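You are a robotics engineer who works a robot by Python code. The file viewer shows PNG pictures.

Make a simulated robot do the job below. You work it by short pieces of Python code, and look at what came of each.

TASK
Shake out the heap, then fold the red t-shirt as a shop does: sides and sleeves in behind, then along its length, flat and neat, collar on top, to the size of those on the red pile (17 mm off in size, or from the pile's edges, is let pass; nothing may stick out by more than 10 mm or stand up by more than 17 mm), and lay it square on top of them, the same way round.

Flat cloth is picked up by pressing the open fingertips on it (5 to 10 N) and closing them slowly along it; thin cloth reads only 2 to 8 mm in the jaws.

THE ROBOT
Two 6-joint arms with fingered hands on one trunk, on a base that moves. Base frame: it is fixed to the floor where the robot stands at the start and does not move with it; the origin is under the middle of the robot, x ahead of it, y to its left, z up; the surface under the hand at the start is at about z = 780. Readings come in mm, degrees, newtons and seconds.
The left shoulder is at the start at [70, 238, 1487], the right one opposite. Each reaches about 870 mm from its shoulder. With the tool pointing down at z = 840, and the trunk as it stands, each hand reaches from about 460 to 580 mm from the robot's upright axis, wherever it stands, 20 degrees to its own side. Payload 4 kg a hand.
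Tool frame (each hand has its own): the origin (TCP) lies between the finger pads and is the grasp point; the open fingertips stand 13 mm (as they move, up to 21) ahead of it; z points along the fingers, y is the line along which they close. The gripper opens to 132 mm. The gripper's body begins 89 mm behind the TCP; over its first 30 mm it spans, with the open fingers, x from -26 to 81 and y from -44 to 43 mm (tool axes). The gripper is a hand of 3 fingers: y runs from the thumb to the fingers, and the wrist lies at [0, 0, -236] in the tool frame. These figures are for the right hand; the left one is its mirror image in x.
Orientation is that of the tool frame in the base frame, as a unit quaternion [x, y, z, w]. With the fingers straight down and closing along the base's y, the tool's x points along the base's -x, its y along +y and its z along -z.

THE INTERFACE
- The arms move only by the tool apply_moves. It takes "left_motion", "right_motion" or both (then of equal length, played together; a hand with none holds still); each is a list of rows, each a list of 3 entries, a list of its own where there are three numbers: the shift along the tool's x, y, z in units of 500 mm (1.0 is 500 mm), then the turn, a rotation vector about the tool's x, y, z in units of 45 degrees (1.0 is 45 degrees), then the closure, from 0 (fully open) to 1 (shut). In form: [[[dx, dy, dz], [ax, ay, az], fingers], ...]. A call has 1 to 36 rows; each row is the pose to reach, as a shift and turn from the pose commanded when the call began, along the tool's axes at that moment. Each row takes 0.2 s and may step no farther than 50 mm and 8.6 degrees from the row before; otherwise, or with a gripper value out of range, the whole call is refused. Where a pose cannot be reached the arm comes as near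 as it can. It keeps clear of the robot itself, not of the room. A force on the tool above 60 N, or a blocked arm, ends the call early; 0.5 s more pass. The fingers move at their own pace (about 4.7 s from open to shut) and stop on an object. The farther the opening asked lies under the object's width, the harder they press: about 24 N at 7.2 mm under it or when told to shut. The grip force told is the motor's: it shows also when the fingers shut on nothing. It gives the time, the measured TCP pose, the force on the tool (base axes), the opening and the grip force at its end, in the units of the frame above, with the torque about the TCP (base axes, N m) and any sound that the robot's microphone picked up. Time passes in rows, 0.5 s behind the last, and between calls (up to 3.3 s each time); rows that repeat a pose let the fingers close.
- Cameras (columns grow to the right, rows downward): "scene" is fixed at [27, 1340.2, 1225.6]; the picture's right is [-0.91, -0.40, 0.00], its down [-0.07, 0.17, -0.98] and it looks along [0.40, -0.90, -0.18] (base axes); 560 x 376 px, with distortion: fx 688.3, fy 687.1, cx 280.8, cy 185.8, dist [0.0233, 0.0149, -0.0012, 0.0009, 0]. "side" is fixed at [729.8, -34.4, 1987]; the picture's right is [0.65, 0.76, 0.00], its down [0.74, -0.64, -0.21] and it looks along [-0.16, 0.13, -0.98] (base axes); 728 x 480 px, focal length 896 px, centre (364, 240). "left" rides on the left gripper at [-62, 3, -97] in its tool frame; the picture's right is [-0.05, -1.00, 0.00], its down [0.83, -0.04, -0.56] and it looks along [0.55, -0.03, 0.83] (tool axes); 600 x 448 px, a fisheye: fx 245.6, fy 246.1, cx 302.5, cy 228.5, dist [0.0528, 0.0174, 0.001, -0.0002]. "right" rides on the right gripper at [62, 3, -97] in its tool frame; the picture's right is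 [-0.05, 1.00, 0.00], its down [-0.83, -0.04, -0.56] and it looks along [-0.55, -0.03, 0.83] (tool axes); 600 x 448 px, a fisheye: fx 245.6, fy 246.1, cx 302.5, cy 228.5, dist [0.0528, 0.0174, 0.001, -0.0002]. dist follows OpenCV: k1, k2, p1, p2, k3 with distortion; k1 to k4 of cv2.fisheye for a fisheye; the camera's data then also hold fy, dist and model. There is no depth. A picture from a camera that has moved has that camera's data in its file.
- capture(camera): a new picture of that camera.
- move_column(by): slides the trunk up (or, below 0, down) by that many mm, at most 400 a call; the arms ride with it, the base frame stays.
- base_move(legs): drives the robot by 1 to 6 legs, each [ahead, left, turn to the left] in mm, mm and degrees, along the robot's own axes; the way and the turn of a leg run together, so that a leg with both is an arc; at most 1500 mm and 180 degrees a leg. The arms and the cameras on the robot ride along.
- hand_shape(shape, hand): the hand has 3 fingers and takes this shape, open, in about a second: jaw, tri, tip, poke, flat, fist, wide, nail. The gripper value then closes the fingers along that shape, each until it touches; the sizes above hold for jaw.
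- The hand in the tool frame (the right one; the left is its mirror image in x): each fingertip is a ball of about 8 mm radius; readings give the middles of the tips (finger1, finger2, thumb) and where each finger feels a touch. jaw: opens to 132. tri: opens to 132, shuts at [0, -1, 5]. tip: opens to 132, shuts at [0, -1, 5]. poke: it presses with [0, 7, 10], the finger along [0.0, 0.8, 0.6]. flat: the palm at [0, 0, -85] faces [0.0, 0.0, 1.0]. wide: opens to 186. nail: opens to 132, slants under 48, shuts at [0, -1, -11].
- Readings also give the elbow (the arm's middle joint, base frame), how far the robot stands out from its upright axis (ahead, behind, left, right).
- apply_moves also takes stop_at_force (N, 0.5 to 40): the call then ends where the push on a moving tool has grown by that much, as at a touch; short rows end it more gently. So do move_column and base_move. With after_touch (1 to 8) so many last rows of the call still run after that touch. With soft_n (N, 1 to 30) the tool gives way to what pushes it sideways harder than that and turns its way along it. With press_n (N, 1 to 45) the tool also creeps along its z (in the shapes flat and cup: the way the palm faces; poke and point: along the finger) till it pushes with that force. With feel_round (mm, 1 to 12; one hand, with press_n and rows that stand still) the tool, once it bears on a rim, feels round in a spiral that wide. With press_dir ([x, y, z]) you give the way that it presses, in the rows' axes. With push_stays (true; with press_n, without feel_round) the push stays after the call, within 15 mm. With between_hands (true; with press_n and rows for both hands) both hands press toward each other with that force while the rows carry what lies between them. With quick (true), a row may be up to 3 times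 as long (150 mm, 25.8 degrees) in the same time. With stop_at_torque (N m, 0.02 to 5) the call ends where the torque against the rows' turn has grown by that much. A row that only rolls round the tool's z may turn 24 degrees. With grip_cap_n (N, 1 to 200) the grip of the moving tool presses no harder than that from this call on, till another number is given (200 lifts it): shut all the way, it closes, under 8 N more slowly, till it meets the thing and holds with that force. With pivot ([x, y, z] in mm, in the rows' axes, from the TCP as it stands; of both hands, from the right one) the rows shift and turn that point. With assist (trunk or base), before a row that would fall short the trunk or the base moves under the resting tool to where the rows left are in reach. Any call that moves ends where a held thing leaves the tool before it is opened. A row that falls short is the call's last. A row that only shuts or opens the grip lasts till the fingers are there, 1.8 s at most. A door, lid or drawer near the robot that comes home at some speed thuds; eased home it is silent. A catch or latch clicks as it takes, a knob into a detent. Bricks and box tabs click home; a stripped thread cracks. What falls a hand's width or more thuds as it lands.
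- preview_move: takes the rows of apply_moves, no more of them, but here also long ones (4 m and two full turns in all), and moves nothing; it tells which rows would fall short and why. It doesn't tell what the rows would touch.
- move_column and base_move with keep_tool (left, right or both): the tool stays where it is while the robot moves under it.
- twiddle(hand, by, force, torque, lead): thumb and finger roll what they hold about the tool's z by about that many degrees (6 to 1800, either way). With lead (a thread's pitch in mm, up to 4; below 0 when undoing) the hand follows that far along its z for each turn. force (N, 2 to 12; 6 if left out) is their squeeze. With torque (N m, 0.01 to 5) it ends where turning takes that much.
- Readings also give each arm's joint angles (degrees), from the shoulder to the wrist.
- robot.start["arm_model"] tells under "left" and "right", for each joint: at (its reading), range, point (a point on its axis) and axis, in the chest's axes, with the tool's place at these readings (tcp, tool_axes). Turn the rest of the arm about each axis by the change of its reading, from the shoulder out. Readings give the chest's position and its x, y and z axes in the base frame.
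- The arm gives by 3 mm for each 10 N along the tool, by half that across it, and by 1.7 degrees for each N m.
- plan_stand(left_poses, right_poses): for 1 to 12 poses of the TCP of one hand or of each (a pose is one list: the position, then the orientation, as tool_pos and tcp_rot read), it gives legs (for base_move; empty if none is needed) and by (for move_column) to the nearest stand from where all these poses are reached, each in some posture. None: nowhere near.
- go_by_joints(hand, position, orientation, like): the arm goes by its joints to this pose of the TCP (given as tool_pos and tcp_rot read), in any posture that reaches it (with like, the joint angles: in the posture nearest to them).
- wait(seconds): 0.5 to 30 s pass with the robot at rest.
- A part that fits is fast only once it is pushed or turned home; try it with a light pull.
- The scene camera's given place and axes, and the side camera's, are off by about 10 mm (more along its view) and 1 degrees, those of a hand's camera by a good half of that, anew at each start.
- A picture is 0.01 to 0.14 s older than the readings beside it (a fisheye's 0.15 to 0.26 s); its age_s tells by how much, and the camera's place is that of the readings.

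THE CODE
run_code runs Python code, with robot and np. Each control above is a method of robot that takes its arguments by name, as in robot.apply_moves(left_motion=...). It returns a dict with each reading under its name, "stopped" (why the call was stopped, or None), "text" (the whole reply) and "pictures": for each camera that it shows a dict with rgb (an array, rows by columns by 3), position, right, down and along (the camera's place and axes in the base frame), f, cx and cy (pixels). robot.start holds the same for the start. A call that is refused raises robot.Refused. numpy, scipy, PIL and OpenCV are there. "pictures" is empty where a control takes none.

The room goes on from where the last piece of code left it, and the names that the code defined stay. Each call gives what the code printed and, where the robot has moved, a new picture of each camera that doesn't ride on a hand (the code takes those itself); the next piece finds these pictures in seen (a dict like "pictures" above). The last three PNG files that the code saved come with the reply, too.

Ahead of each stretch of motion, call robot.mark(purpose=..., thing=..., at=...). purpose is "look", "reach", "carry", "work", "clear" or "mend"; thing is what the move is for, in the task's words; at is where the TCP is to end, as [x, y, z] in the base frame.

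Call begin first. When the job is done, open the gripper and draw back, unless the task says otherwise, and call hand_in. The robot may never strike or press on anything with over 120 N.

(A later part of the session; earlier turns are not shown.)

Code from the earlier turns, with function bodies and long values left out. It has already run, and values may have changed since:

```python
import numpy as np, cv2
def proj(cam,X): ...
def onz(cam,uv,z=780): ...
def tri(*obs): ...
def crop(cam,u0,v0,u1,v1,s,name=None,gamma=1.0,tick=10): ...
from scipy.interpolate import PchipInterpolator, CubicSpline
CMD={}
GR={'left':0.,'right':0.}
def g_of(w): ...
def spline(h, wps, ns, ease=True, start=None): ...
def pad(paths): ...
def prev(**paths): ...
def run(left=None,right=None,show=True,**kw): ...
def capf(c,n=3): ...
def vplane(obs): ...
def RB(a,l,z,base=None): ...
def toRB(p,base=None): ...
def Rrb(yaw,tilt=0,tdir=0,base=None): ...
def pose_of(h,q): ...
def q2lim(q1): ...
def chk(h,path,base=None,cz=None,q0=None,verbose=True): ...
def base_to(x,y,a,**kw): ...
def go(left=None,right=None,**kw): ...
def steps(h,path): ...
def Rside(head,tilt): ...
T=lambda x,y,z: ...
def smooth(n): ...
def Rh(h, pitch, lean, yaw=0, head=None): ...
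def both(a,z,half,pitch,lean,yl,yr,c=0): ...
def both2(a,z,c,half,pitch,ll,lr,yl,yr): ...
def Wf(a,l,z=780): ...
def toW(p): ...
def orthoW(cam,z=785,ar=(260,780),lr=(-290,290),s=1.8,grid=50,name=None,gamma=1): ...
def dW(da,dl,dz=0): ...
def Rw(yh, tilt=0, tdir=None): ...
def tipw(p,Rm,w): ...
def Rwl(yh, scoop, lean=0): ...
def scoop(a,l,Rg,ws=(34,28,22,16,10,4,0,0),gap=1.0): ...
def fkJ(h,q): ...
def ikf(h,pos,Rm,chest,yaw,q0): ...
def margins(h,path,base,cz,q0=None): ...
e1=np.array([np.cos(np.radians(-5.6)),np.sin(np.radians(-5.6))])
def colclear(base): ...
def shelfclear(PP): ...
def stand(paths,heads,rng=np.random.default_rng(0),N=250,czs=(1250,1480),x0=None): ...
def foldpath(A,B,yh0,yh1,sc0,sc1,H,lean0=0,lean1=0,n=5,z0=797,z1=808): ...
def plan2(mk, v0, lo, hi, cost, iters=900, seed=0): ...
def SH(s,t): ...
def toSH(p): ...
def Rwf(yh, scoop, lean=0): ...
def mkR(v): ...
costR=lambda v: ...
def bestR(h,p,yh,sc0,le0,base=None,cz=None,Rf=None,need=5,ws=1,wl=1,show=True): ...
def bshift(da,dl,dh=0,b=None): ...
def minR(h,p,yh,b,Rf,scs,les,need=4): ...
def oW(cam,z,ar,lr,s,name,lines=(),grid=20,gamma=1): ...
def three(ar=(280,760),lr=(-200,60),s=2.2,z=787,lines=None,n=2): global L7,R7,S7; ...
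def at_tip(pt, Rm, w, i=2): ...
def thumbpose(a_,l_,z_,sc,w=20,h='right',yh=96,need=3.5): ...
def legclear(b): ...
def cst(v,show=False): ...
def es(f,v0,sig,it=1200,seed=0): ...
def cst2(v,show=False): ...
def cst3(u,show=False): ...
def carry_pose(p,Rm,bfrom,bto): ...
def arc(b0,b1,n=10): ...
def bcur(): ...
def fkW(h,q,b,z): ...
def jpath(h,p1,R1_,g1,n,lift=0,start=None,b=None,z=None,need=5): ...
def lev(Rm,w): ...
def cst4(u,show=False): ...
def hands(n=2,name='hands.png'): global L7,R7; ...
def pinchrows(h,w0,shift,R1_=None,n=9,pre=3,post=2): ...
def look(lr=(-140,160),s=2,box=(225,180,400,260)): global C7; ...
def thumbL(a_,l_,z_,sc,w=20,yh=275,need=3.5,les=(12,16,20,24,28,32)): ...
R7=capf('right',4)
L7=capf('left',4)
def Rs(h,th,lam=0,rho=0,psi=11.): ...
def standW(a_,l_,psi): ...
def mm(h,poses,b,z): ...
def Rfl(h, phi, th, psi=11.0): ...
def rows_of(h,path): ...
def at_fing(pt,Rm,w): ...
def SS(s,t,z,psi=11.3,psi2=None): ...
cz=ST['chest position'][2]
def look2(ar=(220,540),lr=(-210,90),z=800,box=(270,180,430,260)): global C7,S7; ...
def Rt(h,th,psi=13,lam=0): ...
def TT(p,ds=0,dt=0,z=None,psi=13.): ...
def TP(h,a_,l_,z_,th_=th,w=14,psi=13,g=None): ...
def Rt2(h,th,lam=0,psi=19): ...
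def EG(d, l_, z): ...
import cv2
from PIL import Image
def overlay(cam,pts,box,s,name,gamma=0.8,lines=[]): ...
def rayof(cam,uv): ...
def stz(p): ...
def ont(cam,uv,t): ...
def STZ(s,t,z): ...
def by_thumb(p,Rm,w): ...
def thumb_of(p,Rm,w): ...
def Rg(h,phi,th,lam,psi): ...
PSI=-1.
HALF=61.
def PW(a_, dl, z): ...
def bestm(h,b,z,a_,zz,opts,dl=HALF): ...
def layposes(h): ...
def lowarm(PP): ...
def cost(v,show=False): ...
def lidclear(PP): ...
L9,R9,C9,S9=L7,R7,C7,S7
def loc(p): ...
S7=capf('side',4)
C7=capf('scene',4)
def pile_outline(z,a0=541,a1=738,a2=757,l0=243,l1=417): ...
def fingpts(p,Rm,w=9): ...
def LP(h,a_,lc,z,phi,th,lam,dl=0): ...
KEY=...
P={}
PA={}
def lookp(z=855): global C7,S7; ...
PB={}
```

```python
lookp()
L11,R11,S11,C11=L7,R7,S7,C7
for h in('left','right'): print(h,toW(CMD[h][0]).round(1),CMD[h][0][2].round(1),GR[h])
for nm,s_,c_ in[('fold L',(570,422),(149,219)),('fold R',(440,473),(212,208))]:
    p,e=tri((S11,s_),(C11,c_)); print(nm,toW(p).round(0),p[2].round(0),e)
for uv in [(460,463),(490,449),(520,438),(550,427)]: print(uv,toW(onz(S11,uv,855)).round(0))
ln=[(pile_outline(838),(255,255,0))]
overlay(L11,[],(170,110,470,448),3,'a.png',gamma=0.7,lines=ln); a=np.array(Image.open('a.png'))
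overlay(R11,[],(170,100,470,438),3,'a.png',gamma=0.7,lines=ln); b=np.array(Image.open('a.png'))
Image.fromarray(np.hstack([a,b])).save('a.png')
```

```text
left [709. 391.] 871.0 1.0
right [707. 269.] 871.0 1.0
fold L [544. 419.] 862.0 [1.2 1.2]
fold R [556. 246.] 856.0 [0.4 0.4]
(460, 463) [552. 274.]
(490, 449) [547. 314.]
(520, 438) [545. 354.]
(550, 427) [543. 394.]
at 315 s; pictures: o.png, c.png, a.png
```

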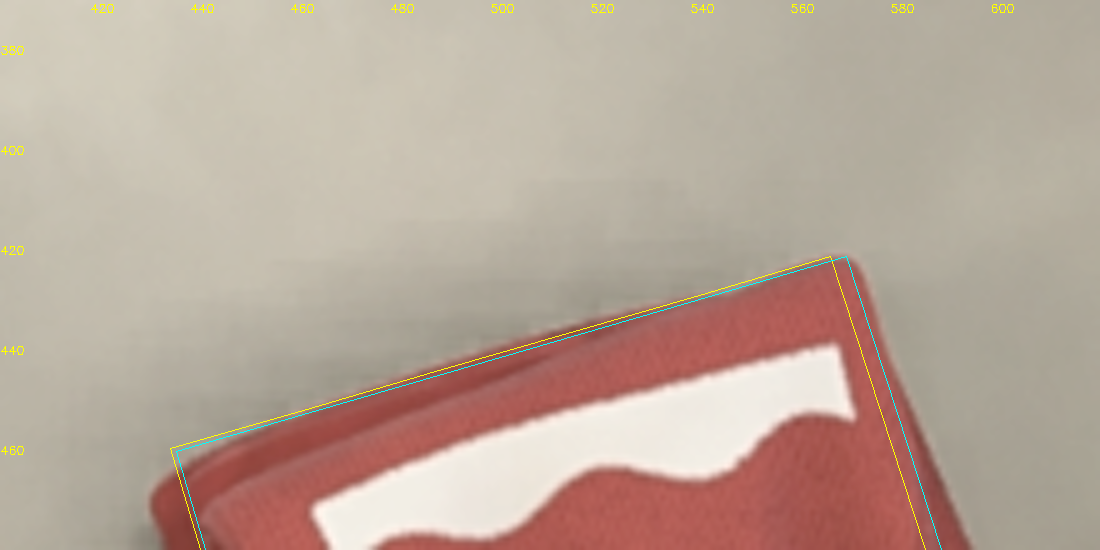

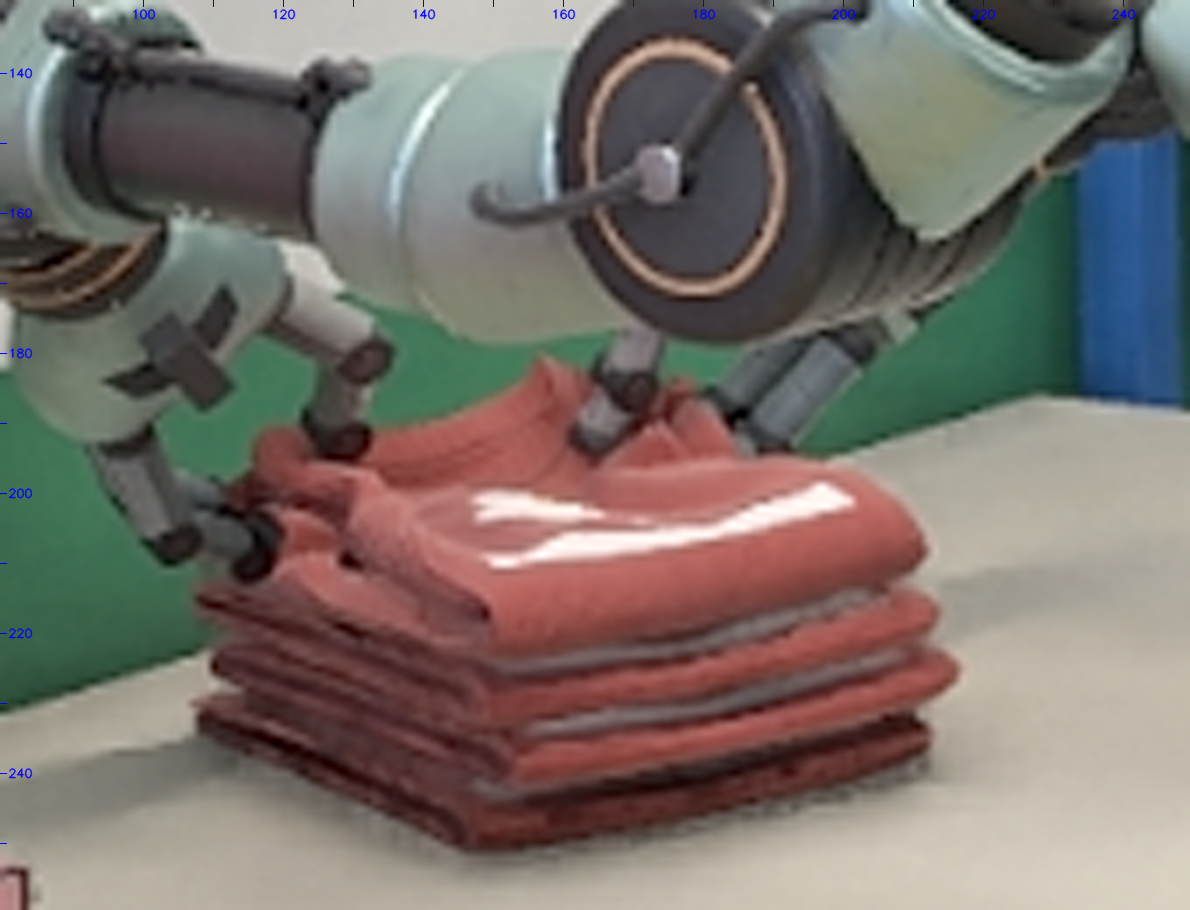

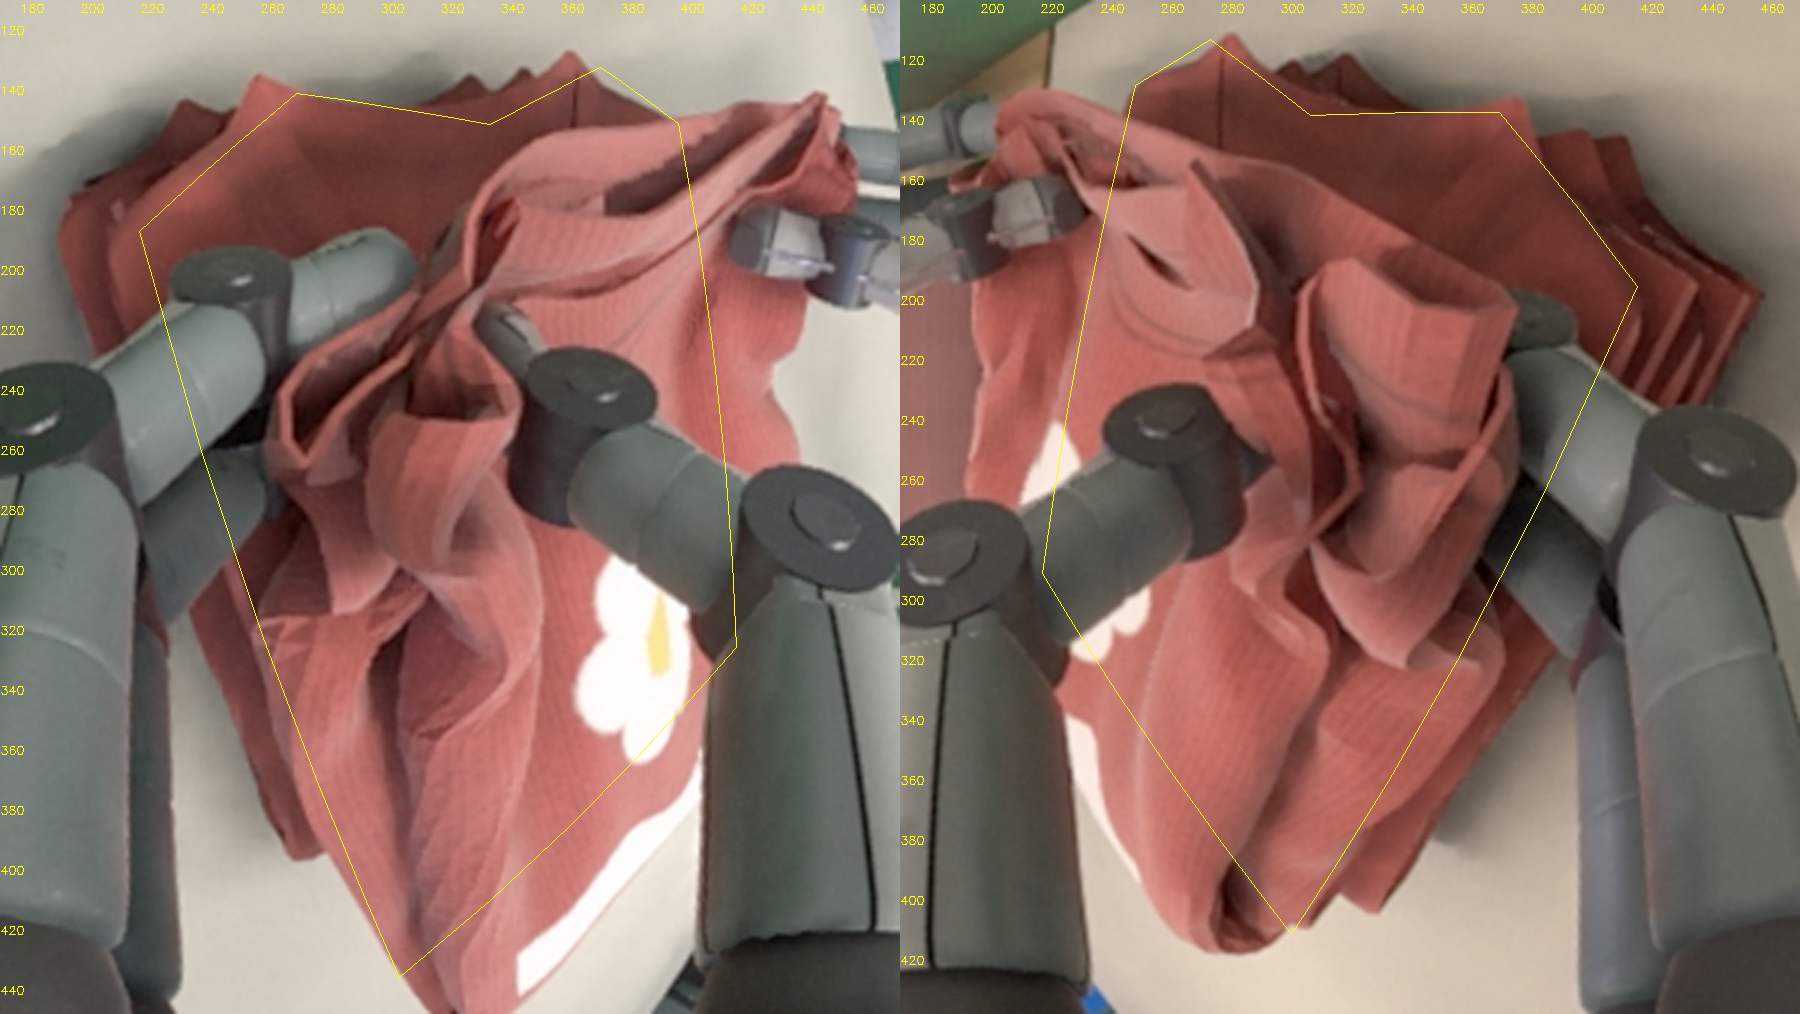

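```python
def by_fing(p,Rm,w): return np.array(p)-Rm@np.array([0,w/2+5,4.])
PR={}
for h,sg,out,(th0,lam0),th1 in(('left',1,40,(40,2),31),('right',-1,50,(52,-4),42)):
    p0,R0=CMD[h]; f0=p0+R0@np.array([0,9,4.]); a0,l0=toW(f0); z0=f0[2]; print(h,round(a0),round(l0),round(z0))
    # row: da, outward, finger z, opening, phi, th
    K=np.array([[0,0,0,z0,8,25,th0],
                [3,1,1,z0-1,20,23,th0],
                [6,3,out*.2,z0-3,35,20,th0-2],
                [10,6,out*.7,z0-4,50,18,th1+2],
                [13,6,out*1.1,z0-2,62,18,th1],
                [16,0,out*1.4,z0+25,74,19,th1-2],
                [20,-15,out*1.55+10,z0+62,90,20,th1-4]],float)
    V=PchipInterpolator(K[:,0],K[:,1:])(np.arange(1,21)); path=[]
    for da,do,z,w,phi,th in V:
        Rm=Rg(h,phi,th,lam0,PSI); path.append((by_fing(Wf(a0+da,l0+sg*do,z),Rm,w),Rm,g_of(w)))
    PR[h]=path
    m,PP,Q=margins(h,path,bcur(),cz); print(m.round(0),'lid',round(lidclear(PP)),'u',(PP[:,:,:2]@e1).max().round())
    for i in (2,5,9,12,15,19):
        p,Rm,g=path[i]; w=132*(1-g); t=tipw(p,Rm,w-6)
        print(i+1,'tcp',toW(p).round(0),round(p[2]),'thumb',toW(t[2]).round(0),round(t[2][2]),'low',round(fingpts(p,Rm,w)[:,2].min()-9),'cam u',round((p+Rm@np.array([-85*sg,3,-97]))[:2]@e1))
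prev(**PR)
```

```text
left 713 395 863
[26. 26. 26. 25. 25. 25. 25. 25. 25. 26. 26. 27. 26. 25. 23. 21. 20. 18.
 16. 15.] lid 61 u 996.0
3 tcp [709. 387.] 874 thumb [706. 373.] 881 low 848 cam u 1071
6 tcp [710. 388.] 876 thumb [706. 367.] 887 low 847 cam u 1076
10 tcp [712. 400.] 878 thumb [708. 373.] 891 low 846 cam u 1082
13 tcp [712. 411.] 882 thumb [706. 377.] 897 low 848 cam u 1082
16 tcp [704. 417.] 911 thumb [698. 377.] 927 low 875 cam u 1074
20 tcp [688. 425.] 950 thumb [681. 378.] 968 low 912 cam u 1058
right 711 267 862
[21. 21. 21. 21. 22. 22. 22. 23. 23. 23. 24. 25. 26. 26. 25. 24. 22. 20.
 18. 16.] lid 469 u 898.0
3 tcp [707. 272.] 874 thumb [702. 284.] 884 low 847 cam u 1004
6 tcp [707. 268.] 878 thumb [702. 286.] 893 low 846 cam u 1008
10 tcp [710. 250.] 881 thumb [704. 275.] 899 low 846 cam u 1007
13 tcp [709. 236.] 886 thumb [703. 266.] 907 low 848 cam u 1002
16 tcp [702. 226.] 916 thumb [694. 262.] 939 low 875 cam u 991
20 tcp [685. 216.] 956 thumb [676. 259.] 983 low 912 cam u 970
left 20 max step (11.9, 1.5)
right 20 max step (12.4, 1.8)
every row is in reach
left fingertips at the last pose, as now bent (base frame): [[1029.0, 106.0, 947.0], [1009.0, 115.0, 937.0], [1008.0, 97.0, 952.0]]
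right fingertips at the last pose, as now bent (base frame): [[938.0, -94.0, 952.0], [917.0, -85.0, 943.0], [929.0, -75.0, 961.0]]
at 315 s; pictures: scene, side
```

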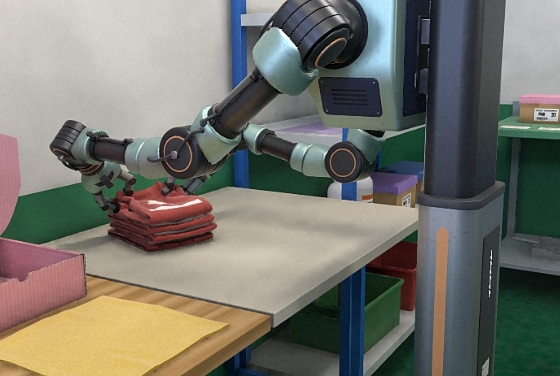

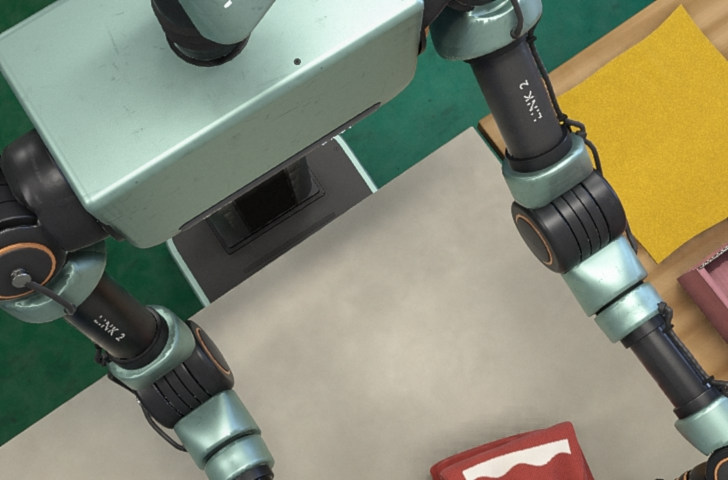

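```python
PR={}
for h,sg,out,(th0,lam0) in(('left',1,41,(40,2)),('right',-1,52,(52,-4))):
    p0,R0=CMD[h]; f0=p0+R0@np.array([0,9,4.]); a0,l0=toW(f0); z0=f0[2]
    K=np.array([[0,0,0,z0,8,25,th0],
                [3,1,2,z0-1,21,23,th0+1],
                [6,3,out*.22,z0-2,36,20,th0+2],
                [10,5,out*.68,z0-3,54,19,th0+1],
                [14,6,out*1.1,z0-3,66,19,th0-2]],float)
    V=PchipInterpolator(K[:,0],K[:,1:])(np.arange(1,15)); path=[]
    for da,do,z,w,phi,th in V:
        Rm=Rg(h,phi,th,lam0,PSI); path.append((by_fing(Wf(a0+da,l0+sg*do,z),Rm,w),Rm,g_of(w)))
    PR[h]=path
    m,PP,Q=margins(h,path,bcur(),cz); print(m.round(0),'lid',round(lidclear(PP)),'u',(PP[:,:,:2]@e1).max().round())
    print([round(fingpts(p,Rm,132*(1-g))[:,2].min()-9) for p,Rm,g in path])
    assert m.min()>4 and lidclear(PP)>30
robot.mark(purpose='clear',thing='folded red t-shirt on the pile',at=[float(v) for v in PR['right'][-1][0]])
r=go(**PR)
lookp()
```

```text
[26. 25. 24. 22. 20. 19. 18. 17. 17. 17. 18. 19. 20. 21.] lid 44 u 1003.0
[849, 849, 848, 848, 848, 848, 848, 847, 847, 847, 847, 847, 847, 847]
[21. 22. 22. 24. 26. 28. 29. 31. 33. 34. 35. 35. 34. 34.] lid 471 u 896.0
[847, 847, 847, 846, 846, 846, 846, 846, 846, 846, 846, 846, 846, 846]
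t 318.6 stopped: None base [346.3, 76.8, -6.8] chest [352.8, 76.3, 1248.7]
  left [1028.8, 86.1, 884.7] F [-2.4, 0.4, 0.2] w 65.3 gf 0.1 q [50, 1, 0, 45, 44, -89, 67]
  right [953.1, -79.3, 889.5] F [-1.1, 0.0, -0.3] w 65.0 gf 0.1 q [22, 1, 0, 87, 44, -82, 102]
at 319 s; pictures: scene, side, hands.png, o.png, c.png
```

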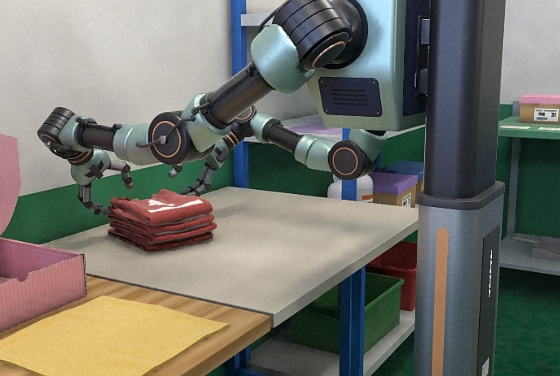

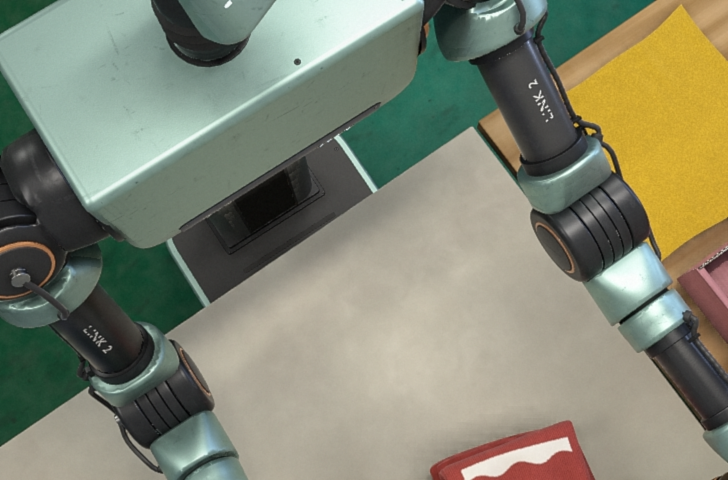

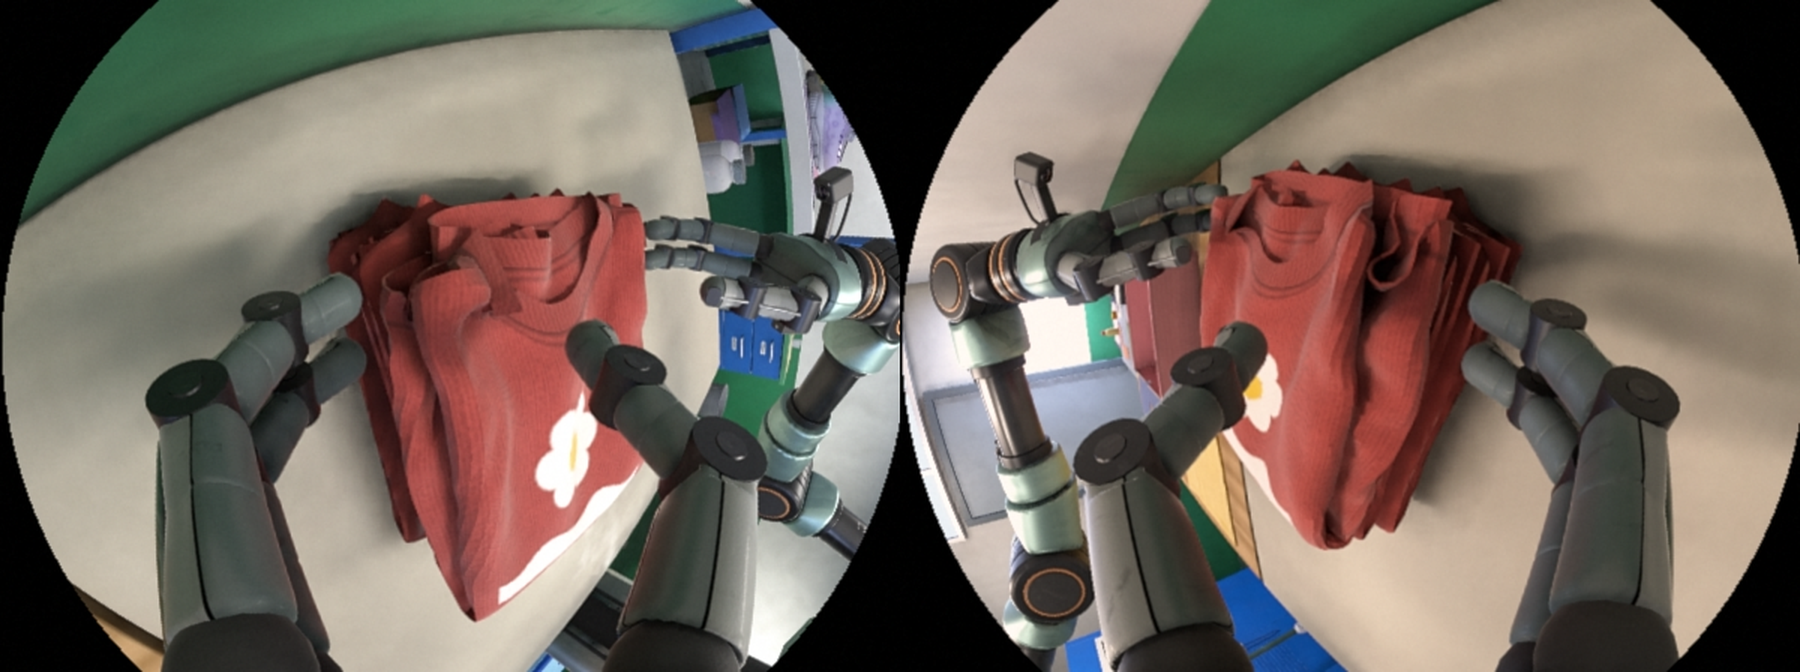

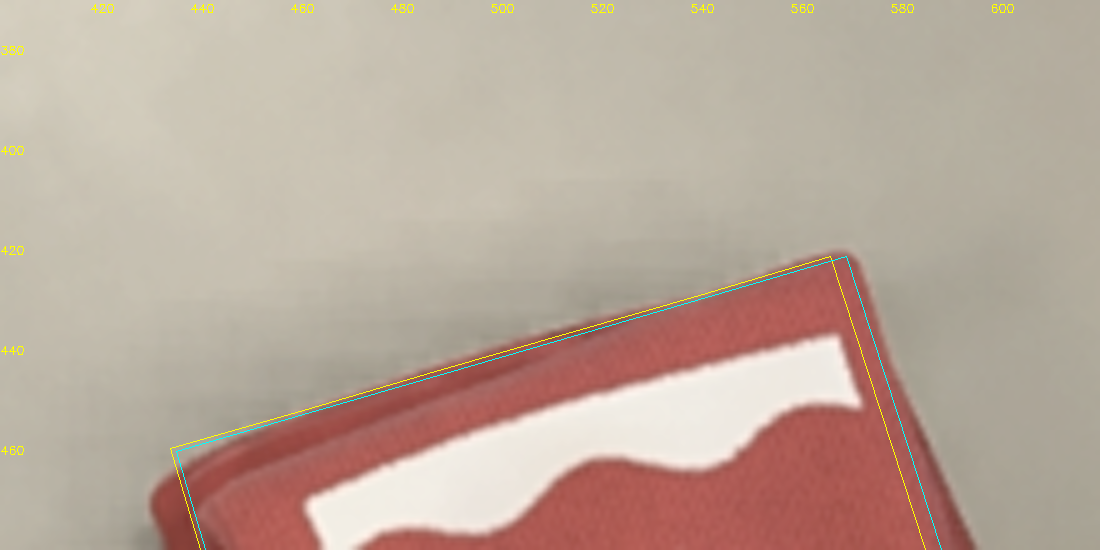

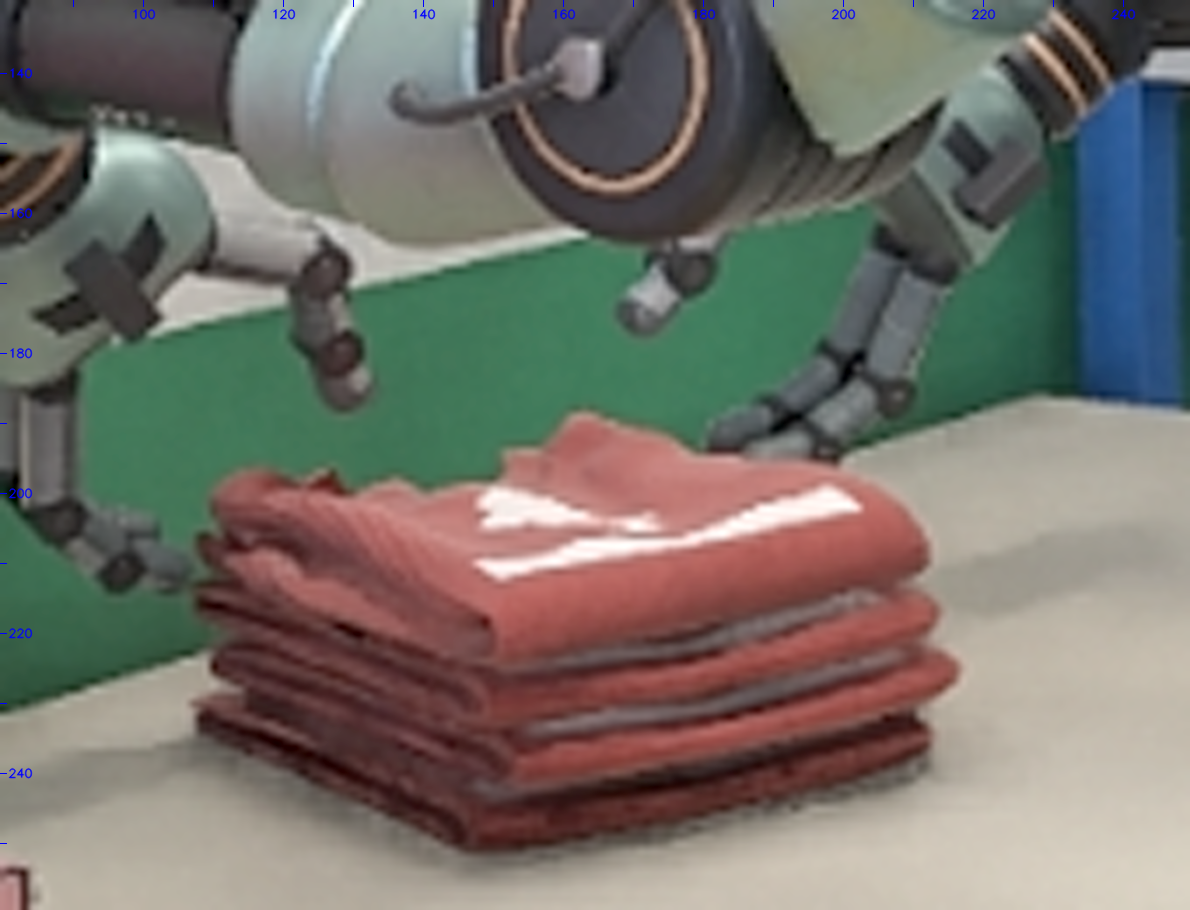

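```python
L12,R12,S12,C12=capf('left',4),capf('right',4),S7,C7
overlay(L12,[],(205,110,445,425),3.6,'a.png',gamma=0.7)
overlay(R12,[],(190,90,430,380),3.8,'b.png',gamma=0.7)
overlay(C12,[],(100,180,225,255),11,'c.png',gamma=0.8)
for c in (L12,R12): print(toW(c['position']).round(0),c['position'][2].round(0))
```

```text
[744. 477.] 971.0
[754. 159.] 968.0
at 319 s; pictures: a.png, b.png, c.png
```

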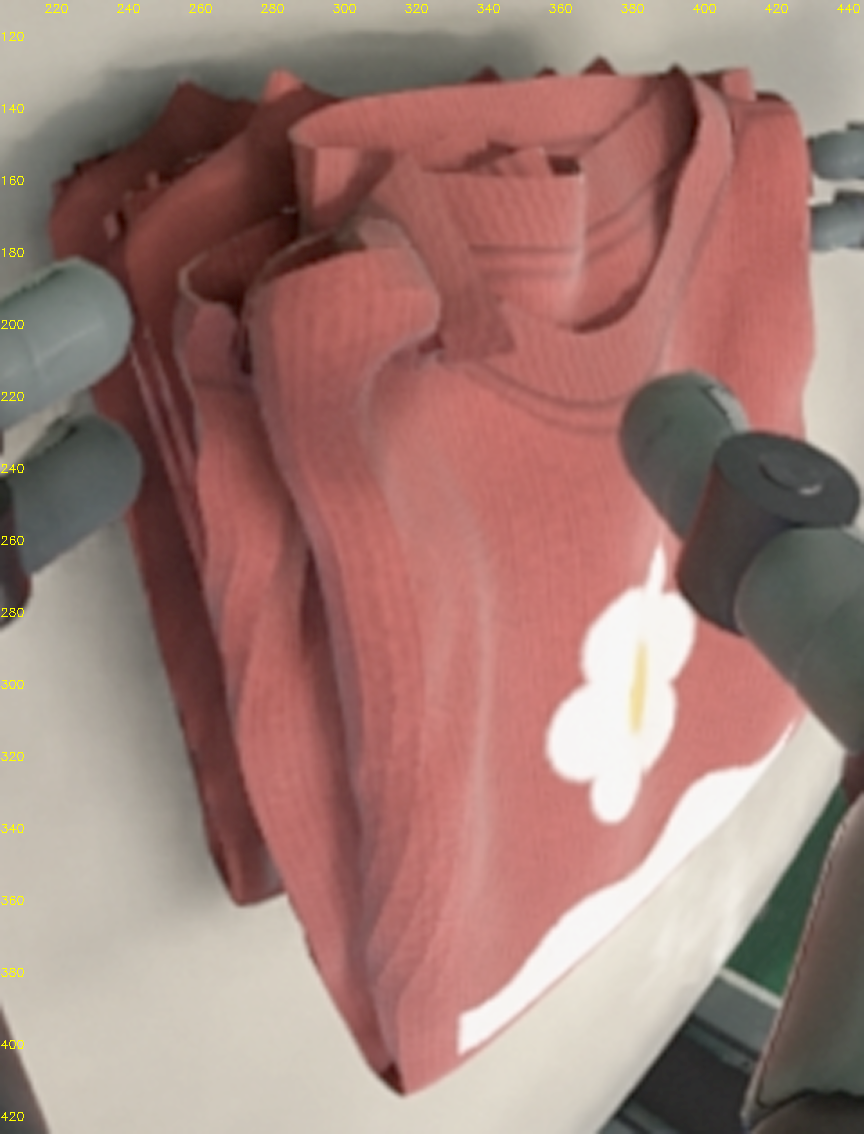

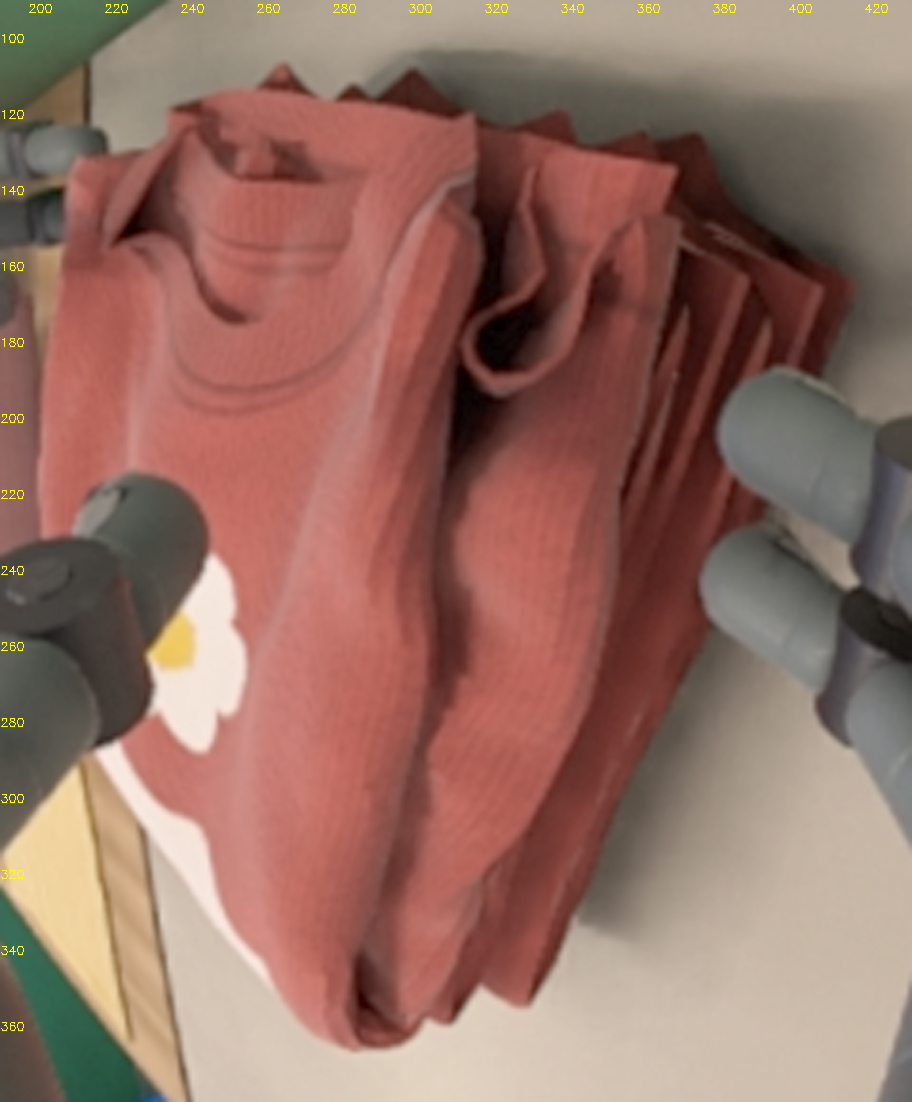

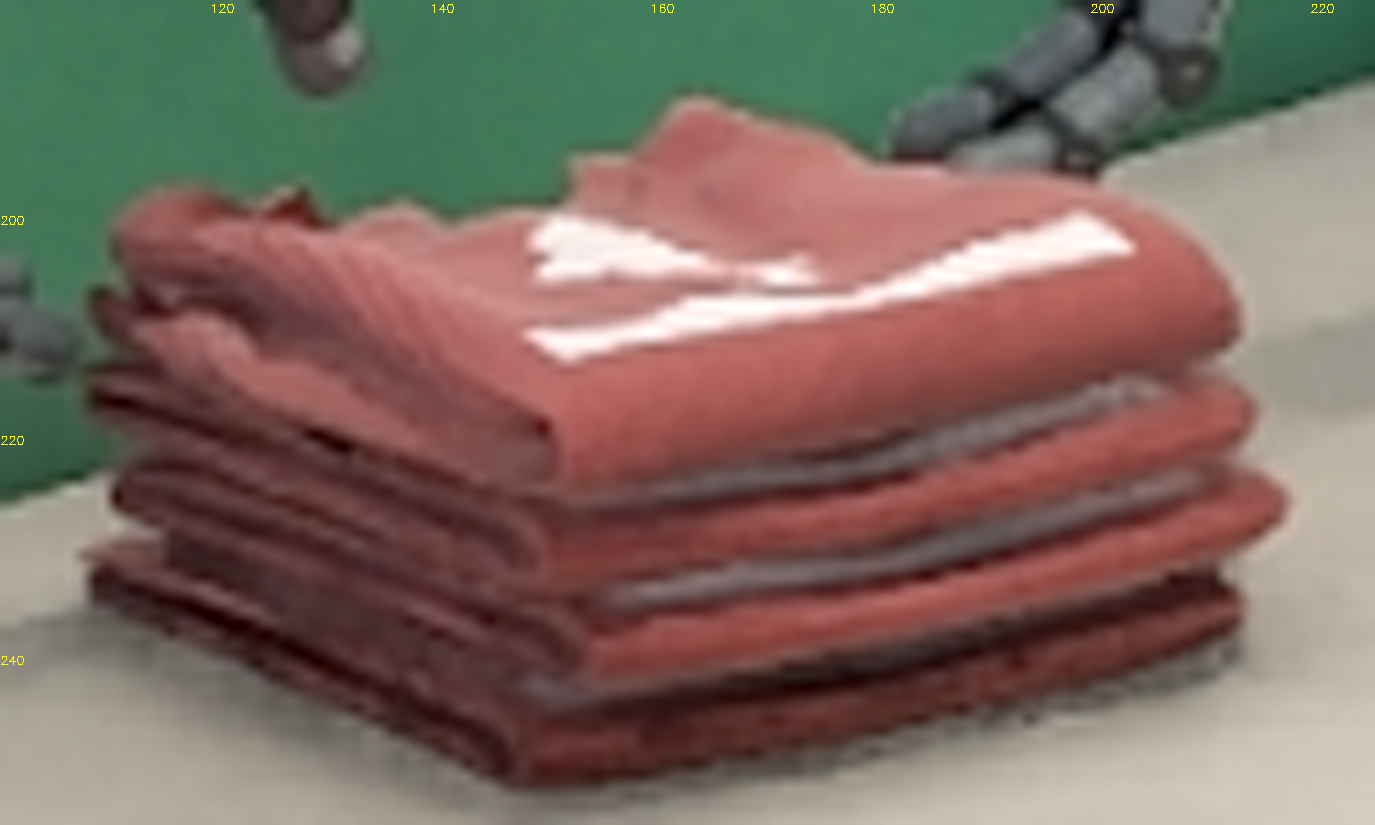

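```python
def T_(nm,*obs):
    p,e=tri(*obs); print(nm,toW(p).round(0),p[2].round(0),np.round(e,1)); return p
T_('pile neck L',(L12,(282,129)),(R12,(264,107)))
T_('pile neck R',(L12,(371,126)),(R12,(338,119)))
T_('hem far-left',(L12,(286,148)),(R12,(235,118)))
T_('neck R',(L12,(393,129)),(R12,(314,120)))
T_('neckline',(L12,(364,203)),(R12,(252,175)))
T_('flower',(L12,(382,300)),(R12,(235,258)))
T_('neck L tip',(L12,(314,152)),(R12,(239,125)))
T_('fold tip',(L12,(347,207)),(R12,(217,155)))
T_('fold base',(L12,(327,210)),(R12,(217,155)))
T_('L shoulder top',(L12,(317,180)),(R12,(210,131)))
T_('R hem far',(L12,(412,129)),(R12,(368,134)))
T_('R shoulder',(L12,(424,139)),(R12,(308,141)))
T_('R shoulder b',(L12,(408,146)),(R12,(305,143)))
T_('R shoulder c',(C12,(163,189)),(R12,(308,138)))
T_('R shoulder d',(C12,(163,189)),(L12,(410,142)))
T_('back neck',(L12,(366,159)),(R12,(281,137)))
T_('band L',(L12,(332,392)),(C12,(148,210)))
T_('band L2',(L12,(332,402)),(C12,(151,212.5)),(S12,(567,437)))
T_('band R',(C12,(202.5,202.5)),(S12,(460,469.5)))
T_('L shoulder',(L12,(277,195)),(C12,(110,201)))
T_('L hem',(L12,(255,186)),(C12,(108,206)))
T_('fold L',(L12,(316,414)),(S12,(570,421)))
T_('fold R',(R12,(284,366)),(S12,(439,472)))
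```

```text
pile neck L [762. 381.] 830.0 [1.1 1.1]
pile neck R [760. 281.] 830.0 [0.4 0.4]
hem far-left [747. 396.] 853.0 [1.5 1.5]
neck R [755. 281.] 853.0 [0.3 0.3]
neckline [702. 339.] 858.0 [0.7 0.7]
flower [620. 337.] 869.0 [0.7 0.7]
neck L tip [742. 379.] 857.0 [1.9 1.9]
fold tip [711. 378.] 877.0 [0. 0.]
fold base [710. 388.] 872.0 [1.5 1.5]
L shoulder top [730. 398.] 878.0 [0.3 0.3]
R hem far [754. 239.] 850.0 [0.3 0.3]
R shoulder [743. 262.] 873.0 [0.3 0.3]
R shoulder b [740. 275.] 863.0 [0.7 0.7]
R shoulder c [745. 259.] 875.0 [0.7 0.7]
R shoulder d [742. 264.] 868.0 [7.7 7.7]
back neck [735. 320.] 849.0 [2.6 2.6]
band L [572. 406.] 874.0 [1. 1.]
band L2 [558. 407.] 872.0 [0.9 0.5 0.8]
band R [558. 270.] 873.0 [0.2 0.2]
L shoulder [726. 416.] 870.0 [1.2 1.2]
L hem [732. 420.] 857.0 [1.9 1.9]
fold L [542. 419.] 863.0 [0.8 0.8]
fold R [554. 246.] 866.0 [0.6 0.6]
at 319 s; pictures: none, as the robot has not moved
```

```python
def onl(cam,uv,l_):
    d=rayof(cam,uv); c=np.array(cam['position']); lc=toW(c)[1]; dl=toW(c+d)[1]-lc; p=c+d*(l_-lc)/dl; return (*toW(p).round(0).tolist(),round(float(p[2])))
print('left ridge from right cam')
for uv in [(210,132),(207,150),(204,170),(201,195),(200,215),(201,230)]: print(uv,[onl(R12,uv,l_) for l_ in (390,400,410)])
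print('right ridge from left cam')
for uv in [(424,140),(428,155),(429,180),(430,205),(428,222),(425,311)]: print(uv,[onl(L12,uv,l_) for l_ in (260,275,290)])
print('right ridge from scene')
for uv in [(163,189),(172,191.5),(180,195),(190,195),(198,196.5),(206,200),(212,207)]: print(uv,[onl(C12,uv,l_) for l_ in (255,270,285)])
print('right side, upper crease / lower crease')
for uv in [(316,160),(308,210),(303,260),(297,300),(286,335)]: print(uv,[(*toW(onz(R12,uv,z)).round(0).tolist(),z) for z in (862,870)])
for uv in [(368,150),(362,185),(352,220),(349,260),(334,300),(312,325),(300,355)]: print(uv,[(*toW(onz(R12,uv,z)).round(0).tolist(),z) for z in (845,853)])
print('right hem loop',[(*toW(onz(R12,(321,194),z)).round(0).tolist(),z) for z in (855,862,870)])
print('left side, upper crease / lower crease')
for uv in [(274,200),(283,240),(297,280),(304,330),(306,375)]: print(uv,[(*toW(onz(L12,uv,z)).round(0).tolist(),z) for z in (862,870)])
for uv in [(253,195),(259,250),(268,300),(282,355),(305,405)]: print(uv,[(*toW(onz(L12,uv,z)).round(0).tolist(),z) for z in (845,853)])
def ortho2(cam,z):
    A,Lg=np.meshgrid(np.linspace(780,520,780),np.linspace(445,215,690),indexing='ij')
    X=Wf(0,0,z)+A[...,None]*(Wf(1,0,0)-Wf(0,0,0))+Lg[...,None]*(Wf(0,1,0)-Wf(0,0,0))
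    uv=np.array(proj(cam,X.reshape(-1,3))).reshape(*A.shape,2).astype(np.float32)
    im=cv2.remap(cam['rgb'],uv[...,0],uv[...,1],cv2.INTER_CUBIC); im=(255*(im/255.)**.75).astype(np.uint8).copy()
    for a_ in range(520,781,20): cv2.putText(im,str(a_),(0,int((780-a_)*3)+4),0,.4,(0,0,255),1); cv2.line(im,(28,int((780-a_)*3)),(36,int((780-a_)*3)),(0,0,255))
    for l_ in range(220,441,20): cv2.putText(im,str(l_),(int((445-l_)*3)-12,12),0,.4,(0,0,255),1); cv2.line(im,(int((445-l_)*3),14),(int((445-l_)*3),22),(0,0,255))
    o_=np.array([toW(p) for p in pile_outline(z)]); cv2.polylines(im,[np.column_stack([(445-o_[:,1])*3,(780-o_[:,0])*3]).astype(np.int32)],False,(255,255,0),1)
    return im
Image.fromarray(np.hstack([ortho2(L12,862),ortho2(R12,862)])).save('o.png')
```

```text
left ridge from right cam
(210, 132) [(731.0, 390.0, 881), (730.0, 400.0, 877), (729.0, 410.0, 873)]
(207, 150) [(713.0, 390.0, 882), (711.0, 400.0, 879), (710.0, 410.0, 875)]
(204, 170) [(693.0, 390.0, 884), (691.0, 400.0, 880), (688.0, 410.0, 877)]
(201, 195) [(667.0, 390.0, 886), (663.0, 400.0, 882), (660.0, 410.0, 879)]
(200, 215) [(645.0, 390.0, 887), (640.0, 400.0, 883), (636.0, 410.0, 879)]
(201, 230) [(627.0, 390.0, 885), (622.0, 400.0, 882), (616.0, 410.0, 878)]
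right ridge from left cam
(424, 140) [(743.0, 260.0, 872), (743.0, 275.0, 879), (743.0, 290.0, 886)]
(428, 155) [(729.0, 260.0, 875), (730.0, 275.0, 881), (731.0, 290.0, 888)]
(429, 180) [(706.0, 260.0, 874), (709.0, 275.0, 881), (712.0, 290.0, 887)]
(430, 205) [(683.0, 260.0, 874), (687.0, 275.0, 881), (691.0, 290.0, 888)]
(428, 222) [(665.0, 260.0, 872), (671.0, 275.0, 879), (676.0, 290.0, 886)]
(425, 311) [(559.0, 260.0, 873), (572.0, 275.0, 880), (585.0, 290.0, 886)]
right ridge from scene
(163, 189) [(750.0, 255.0, 873), (726.0, 270.0, 879), (702.0, 285.0, 884)]
(172, 191.5) [(709.0, 255.0, 873), (686.0, 270.0, 879), (662.0, 285.0, 884)]
(180, 195) [(674.0, 255.0, 869), (651.0, 270.0, 875), (628.0, 285.0, 881)]
(190, 195) [(631.0, 255.0, 876), (609.0, 270.0, 882), (587.0, 285.0, 888)]
(198, 196.5) [(598.0, 255.0, 878), (576.0, 270.0, 884), (555.0, 285.0, 890)]
(206, 200) [(566.0, 255.0, 875), (545.0, 270.0, 881), (524.0, 285.0, 887)]
(212, 207) [(543.0, 255.0, 862), (522.0, 270.0, 868), (501.0, 285.0, 874)]
right side, upper crease / lower crease
(316, 160) [(732.0, 263.0, 862), (734.0, 255.0, 870)]
(308, 210) [(700.0, 261.0, 862), (704.0, 253.0, 870)]
(303, 260) [(665.0, 256.0, 862), (672.0, 249.0, 870)]
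(297, 300) [(631.0, 253.0, 862), (640.0, 246.0, 870)]
(286, 335) [(587.0, 256.0, 862), (600.0, 249.0, 870)]
(368, 150) [(745.0, 240.0, 845), (746.0, 235.0, 853)]
(362, 185) [(724.0, 238.0, 845), (726.0, 233.0, 853)]
(352, 220) [(701.0, 238.0, 845), (705.0, 233.0, 853)]
(349, 260) [(675.0, 232.0, 845), (680.0, 227.0, 853)]
(334, 300) [(639.0, 233.0, 845), (647.0, 228.0, 853)]
(312, 325) [(601.0, 245.0, 845), (611.0, 239.0, 853)]
(300, 355) [(554.0, 248.0, 845), (567.0, 242.0, 853)]
right hem loop [(711.0, 259.0, 855), (714.0, 253.0, 862), (717.0, 246.0, 870)]
left side, upper crease / lower crease
(274, 200) [(723.0, 415.0, 862), (725.0, 420.0, 870)]
(283, 240) [(701.0, 415.0, 862), (704.0, 419.0, 870)]
(297, 280) [(674.0, 411.0, 862), (679.0, 416.0, 870)]
(304, 330) [(637.0, 413.0, 862), (645.0, 418.0, 870)]
(306, 375) [(596.0, 420.0, 862), (607.0, 424.0, 870)]
(253, 195) [(726.0, 418.0, 845), (727.0, 422.0, 853)]
(259, 250) [(694.0, 422.0, 845), (697.0, 426.0, 853)]
(268, 300) [(660.0, 425.0, 845), (665.0, 428.0, 853)]
(282, 355) [(610.0, 426.0, 845), (619.0, 429.0, 853)]
(305, 405) [(535.0, 419.0, 845), (549.0, 423.0, 853)]
at 319 s; pictures: o.png
```

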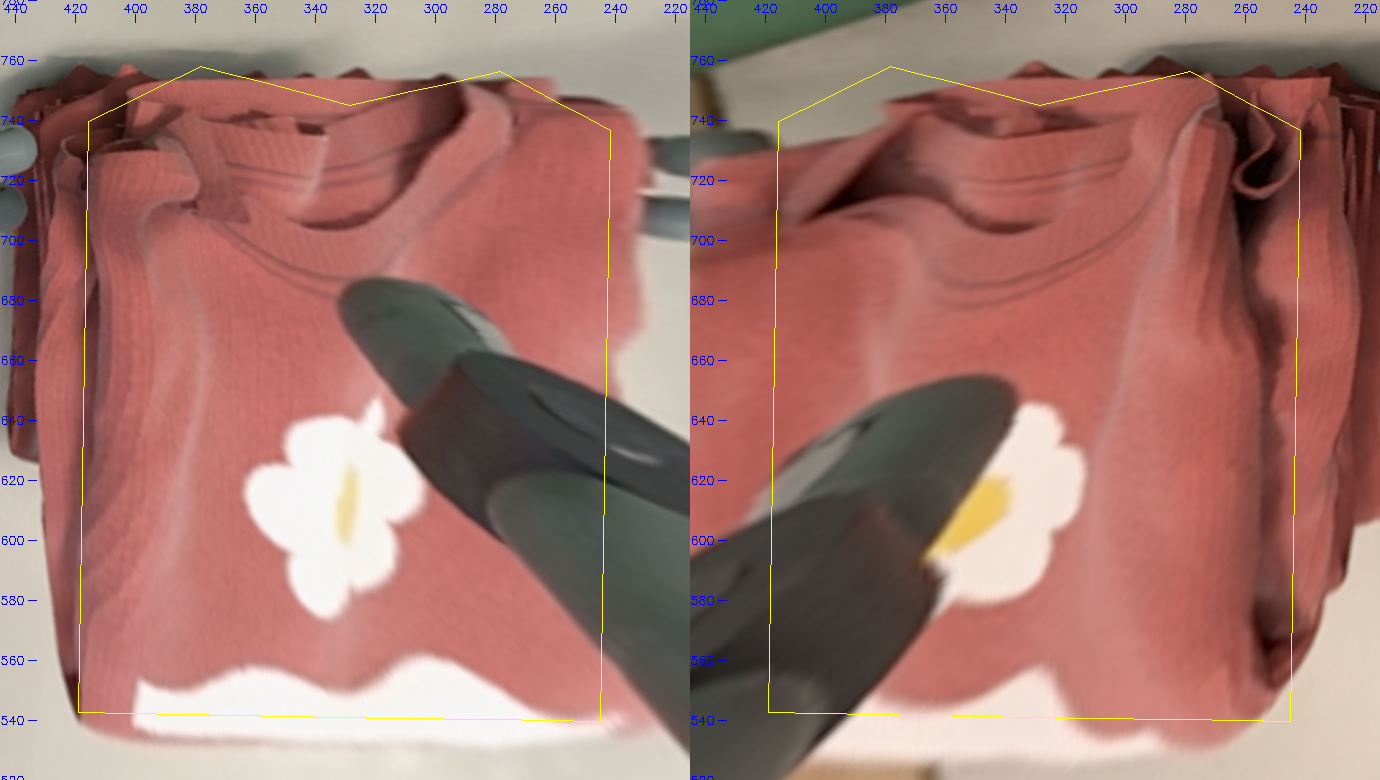

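```python
def oz(cam,uv,zs): return [(*toW(onz(cam,uv,z)).round(0).tolist(),z) for z in zs]
for uv in [(387,163),(371,172),(393,175),(405,165),(414,165)]: print('R',uv,oz(R12,uv,(795,815,825,833)))
for uv in [(241,175),(235,172),(219,170),(224,158)]: print('L',uv,oz(L12,uv,(795,815,825,833)))
print('side cam left edge',[oz(S12,uv,(848,860,875)) for uv in [(594,479),(585,460),(577,440)]])
print('side cam right edge',[oz(S12,uv,(815,835,850,865)) for uv in [(433,479),(439,479)]])
T_('pile R shoulder',(R12,(387,163)),(R9,(486,196)))
T_('pile R shoulder',(R12,(387,163)),(C9,(173,203)))
T_('pile R shoulder',(R12,(387,163)),(R11,(416,204)))
T_('pile R 2',(R12,(405,165)),(R11,(434,194)))
T_('pile R 3',(R12,(414,165)),(R11,(456,197)))
T_('pile L shoulder',(L12,(240,180)),(C9,(107,213.5)))
crop(R12,300,110,430,370,5,'a.png',gamma=0.55); crop(L12,205,130,335,420,4.5,'b.png',gamma=0.55)
crop(S12,420,410,610,480,7,'c.png',gamma=0.7)
```

```text
R (387, 163) [(737.0, 253.0, 795), (739.0, 242.0, 815), (740.0, 237.0, 825), (740.0, 232.0, 833)]
R (371, 172) [(725.0, 265.0, 795), (729.0, 253.0, 815), (730.0, 247.0, 825), (732.0, 242.0, 833)]
R (393, 175) [(729.0, 245.0, 795), (732.0, 235.0, 815), (734.0, 230.0, 825), (735.0, 226.0, 833)]
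R (405, 165) [(740.0, 238.0, 795), (741.0, 229.0, 815), (742.0, 224.0, 825), (743.0, 221.0, 833)]
R (414, 165) [(742.0, 231.0, 795), (743.0, 223.0, 815), (744.0, 218.0, 825), (744.0, 215.0, 833)]
L (241, 175) [(737.0, 402.0, 795), (737.0, 410.0, 815), (738.0, 414.0, 825), (738.0, 418.0, 833)]
L (235, 172) [(740.0, 406.0, 795), (740.0, 414.0, 815), (741.0, 418.0, 825), (741.0, 421.0, 833)]
L (219, 170) [(744.0, 418.0, 795), (744.0, 425.0, 815), (744.0, 428.0, 825), (744.0, 431.0, 833)]
L (224, 158) [(752.0, 412.0, 795), (751.0, 420.0, 815), (750.0, 423.0, 825), (750.0, 426.0, 833)]
side cam left edge [[(618.0, 427.0, 848), (617.0, 424.0, 860), (615.0, 421.0, 875)], [(594.0, 424.0, 848), (592.0, 421.0, 860), (591.0, 418.0, 875)], [(568.0, 422.0, 848), (567.0, 420.0, 860), (566.0, 417.0, 875)]]
side cam right edge [[(564.0, 238.0, 815), (562.0, 237.0, 835), (561.0, 236.0, 850), (560.0, 236.0, 865)], [(566.0, 245.0, 815), (564.0, 244.0, 835), (563.0, 243.0, 850), (562.0, 243.0, 865)]]
pile R shoulder [738. 239.] 829.0 [4.1 4.1]
pile R shoulder [741. 232.] 834.0 [0.7 0.7]
pile R shoulder [731. 257.] 790.0 [4.6 4.6]
pile R 2 [734. 269.] 726.0 [0.3 0.3]
pile R 3 [741. 236.] 784.0 [0.4 0.4]
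pile L shoulder [735. 421.] 839.0 [1. 1.]
at 319 s; pictures: a.png, b.png, c.png
```

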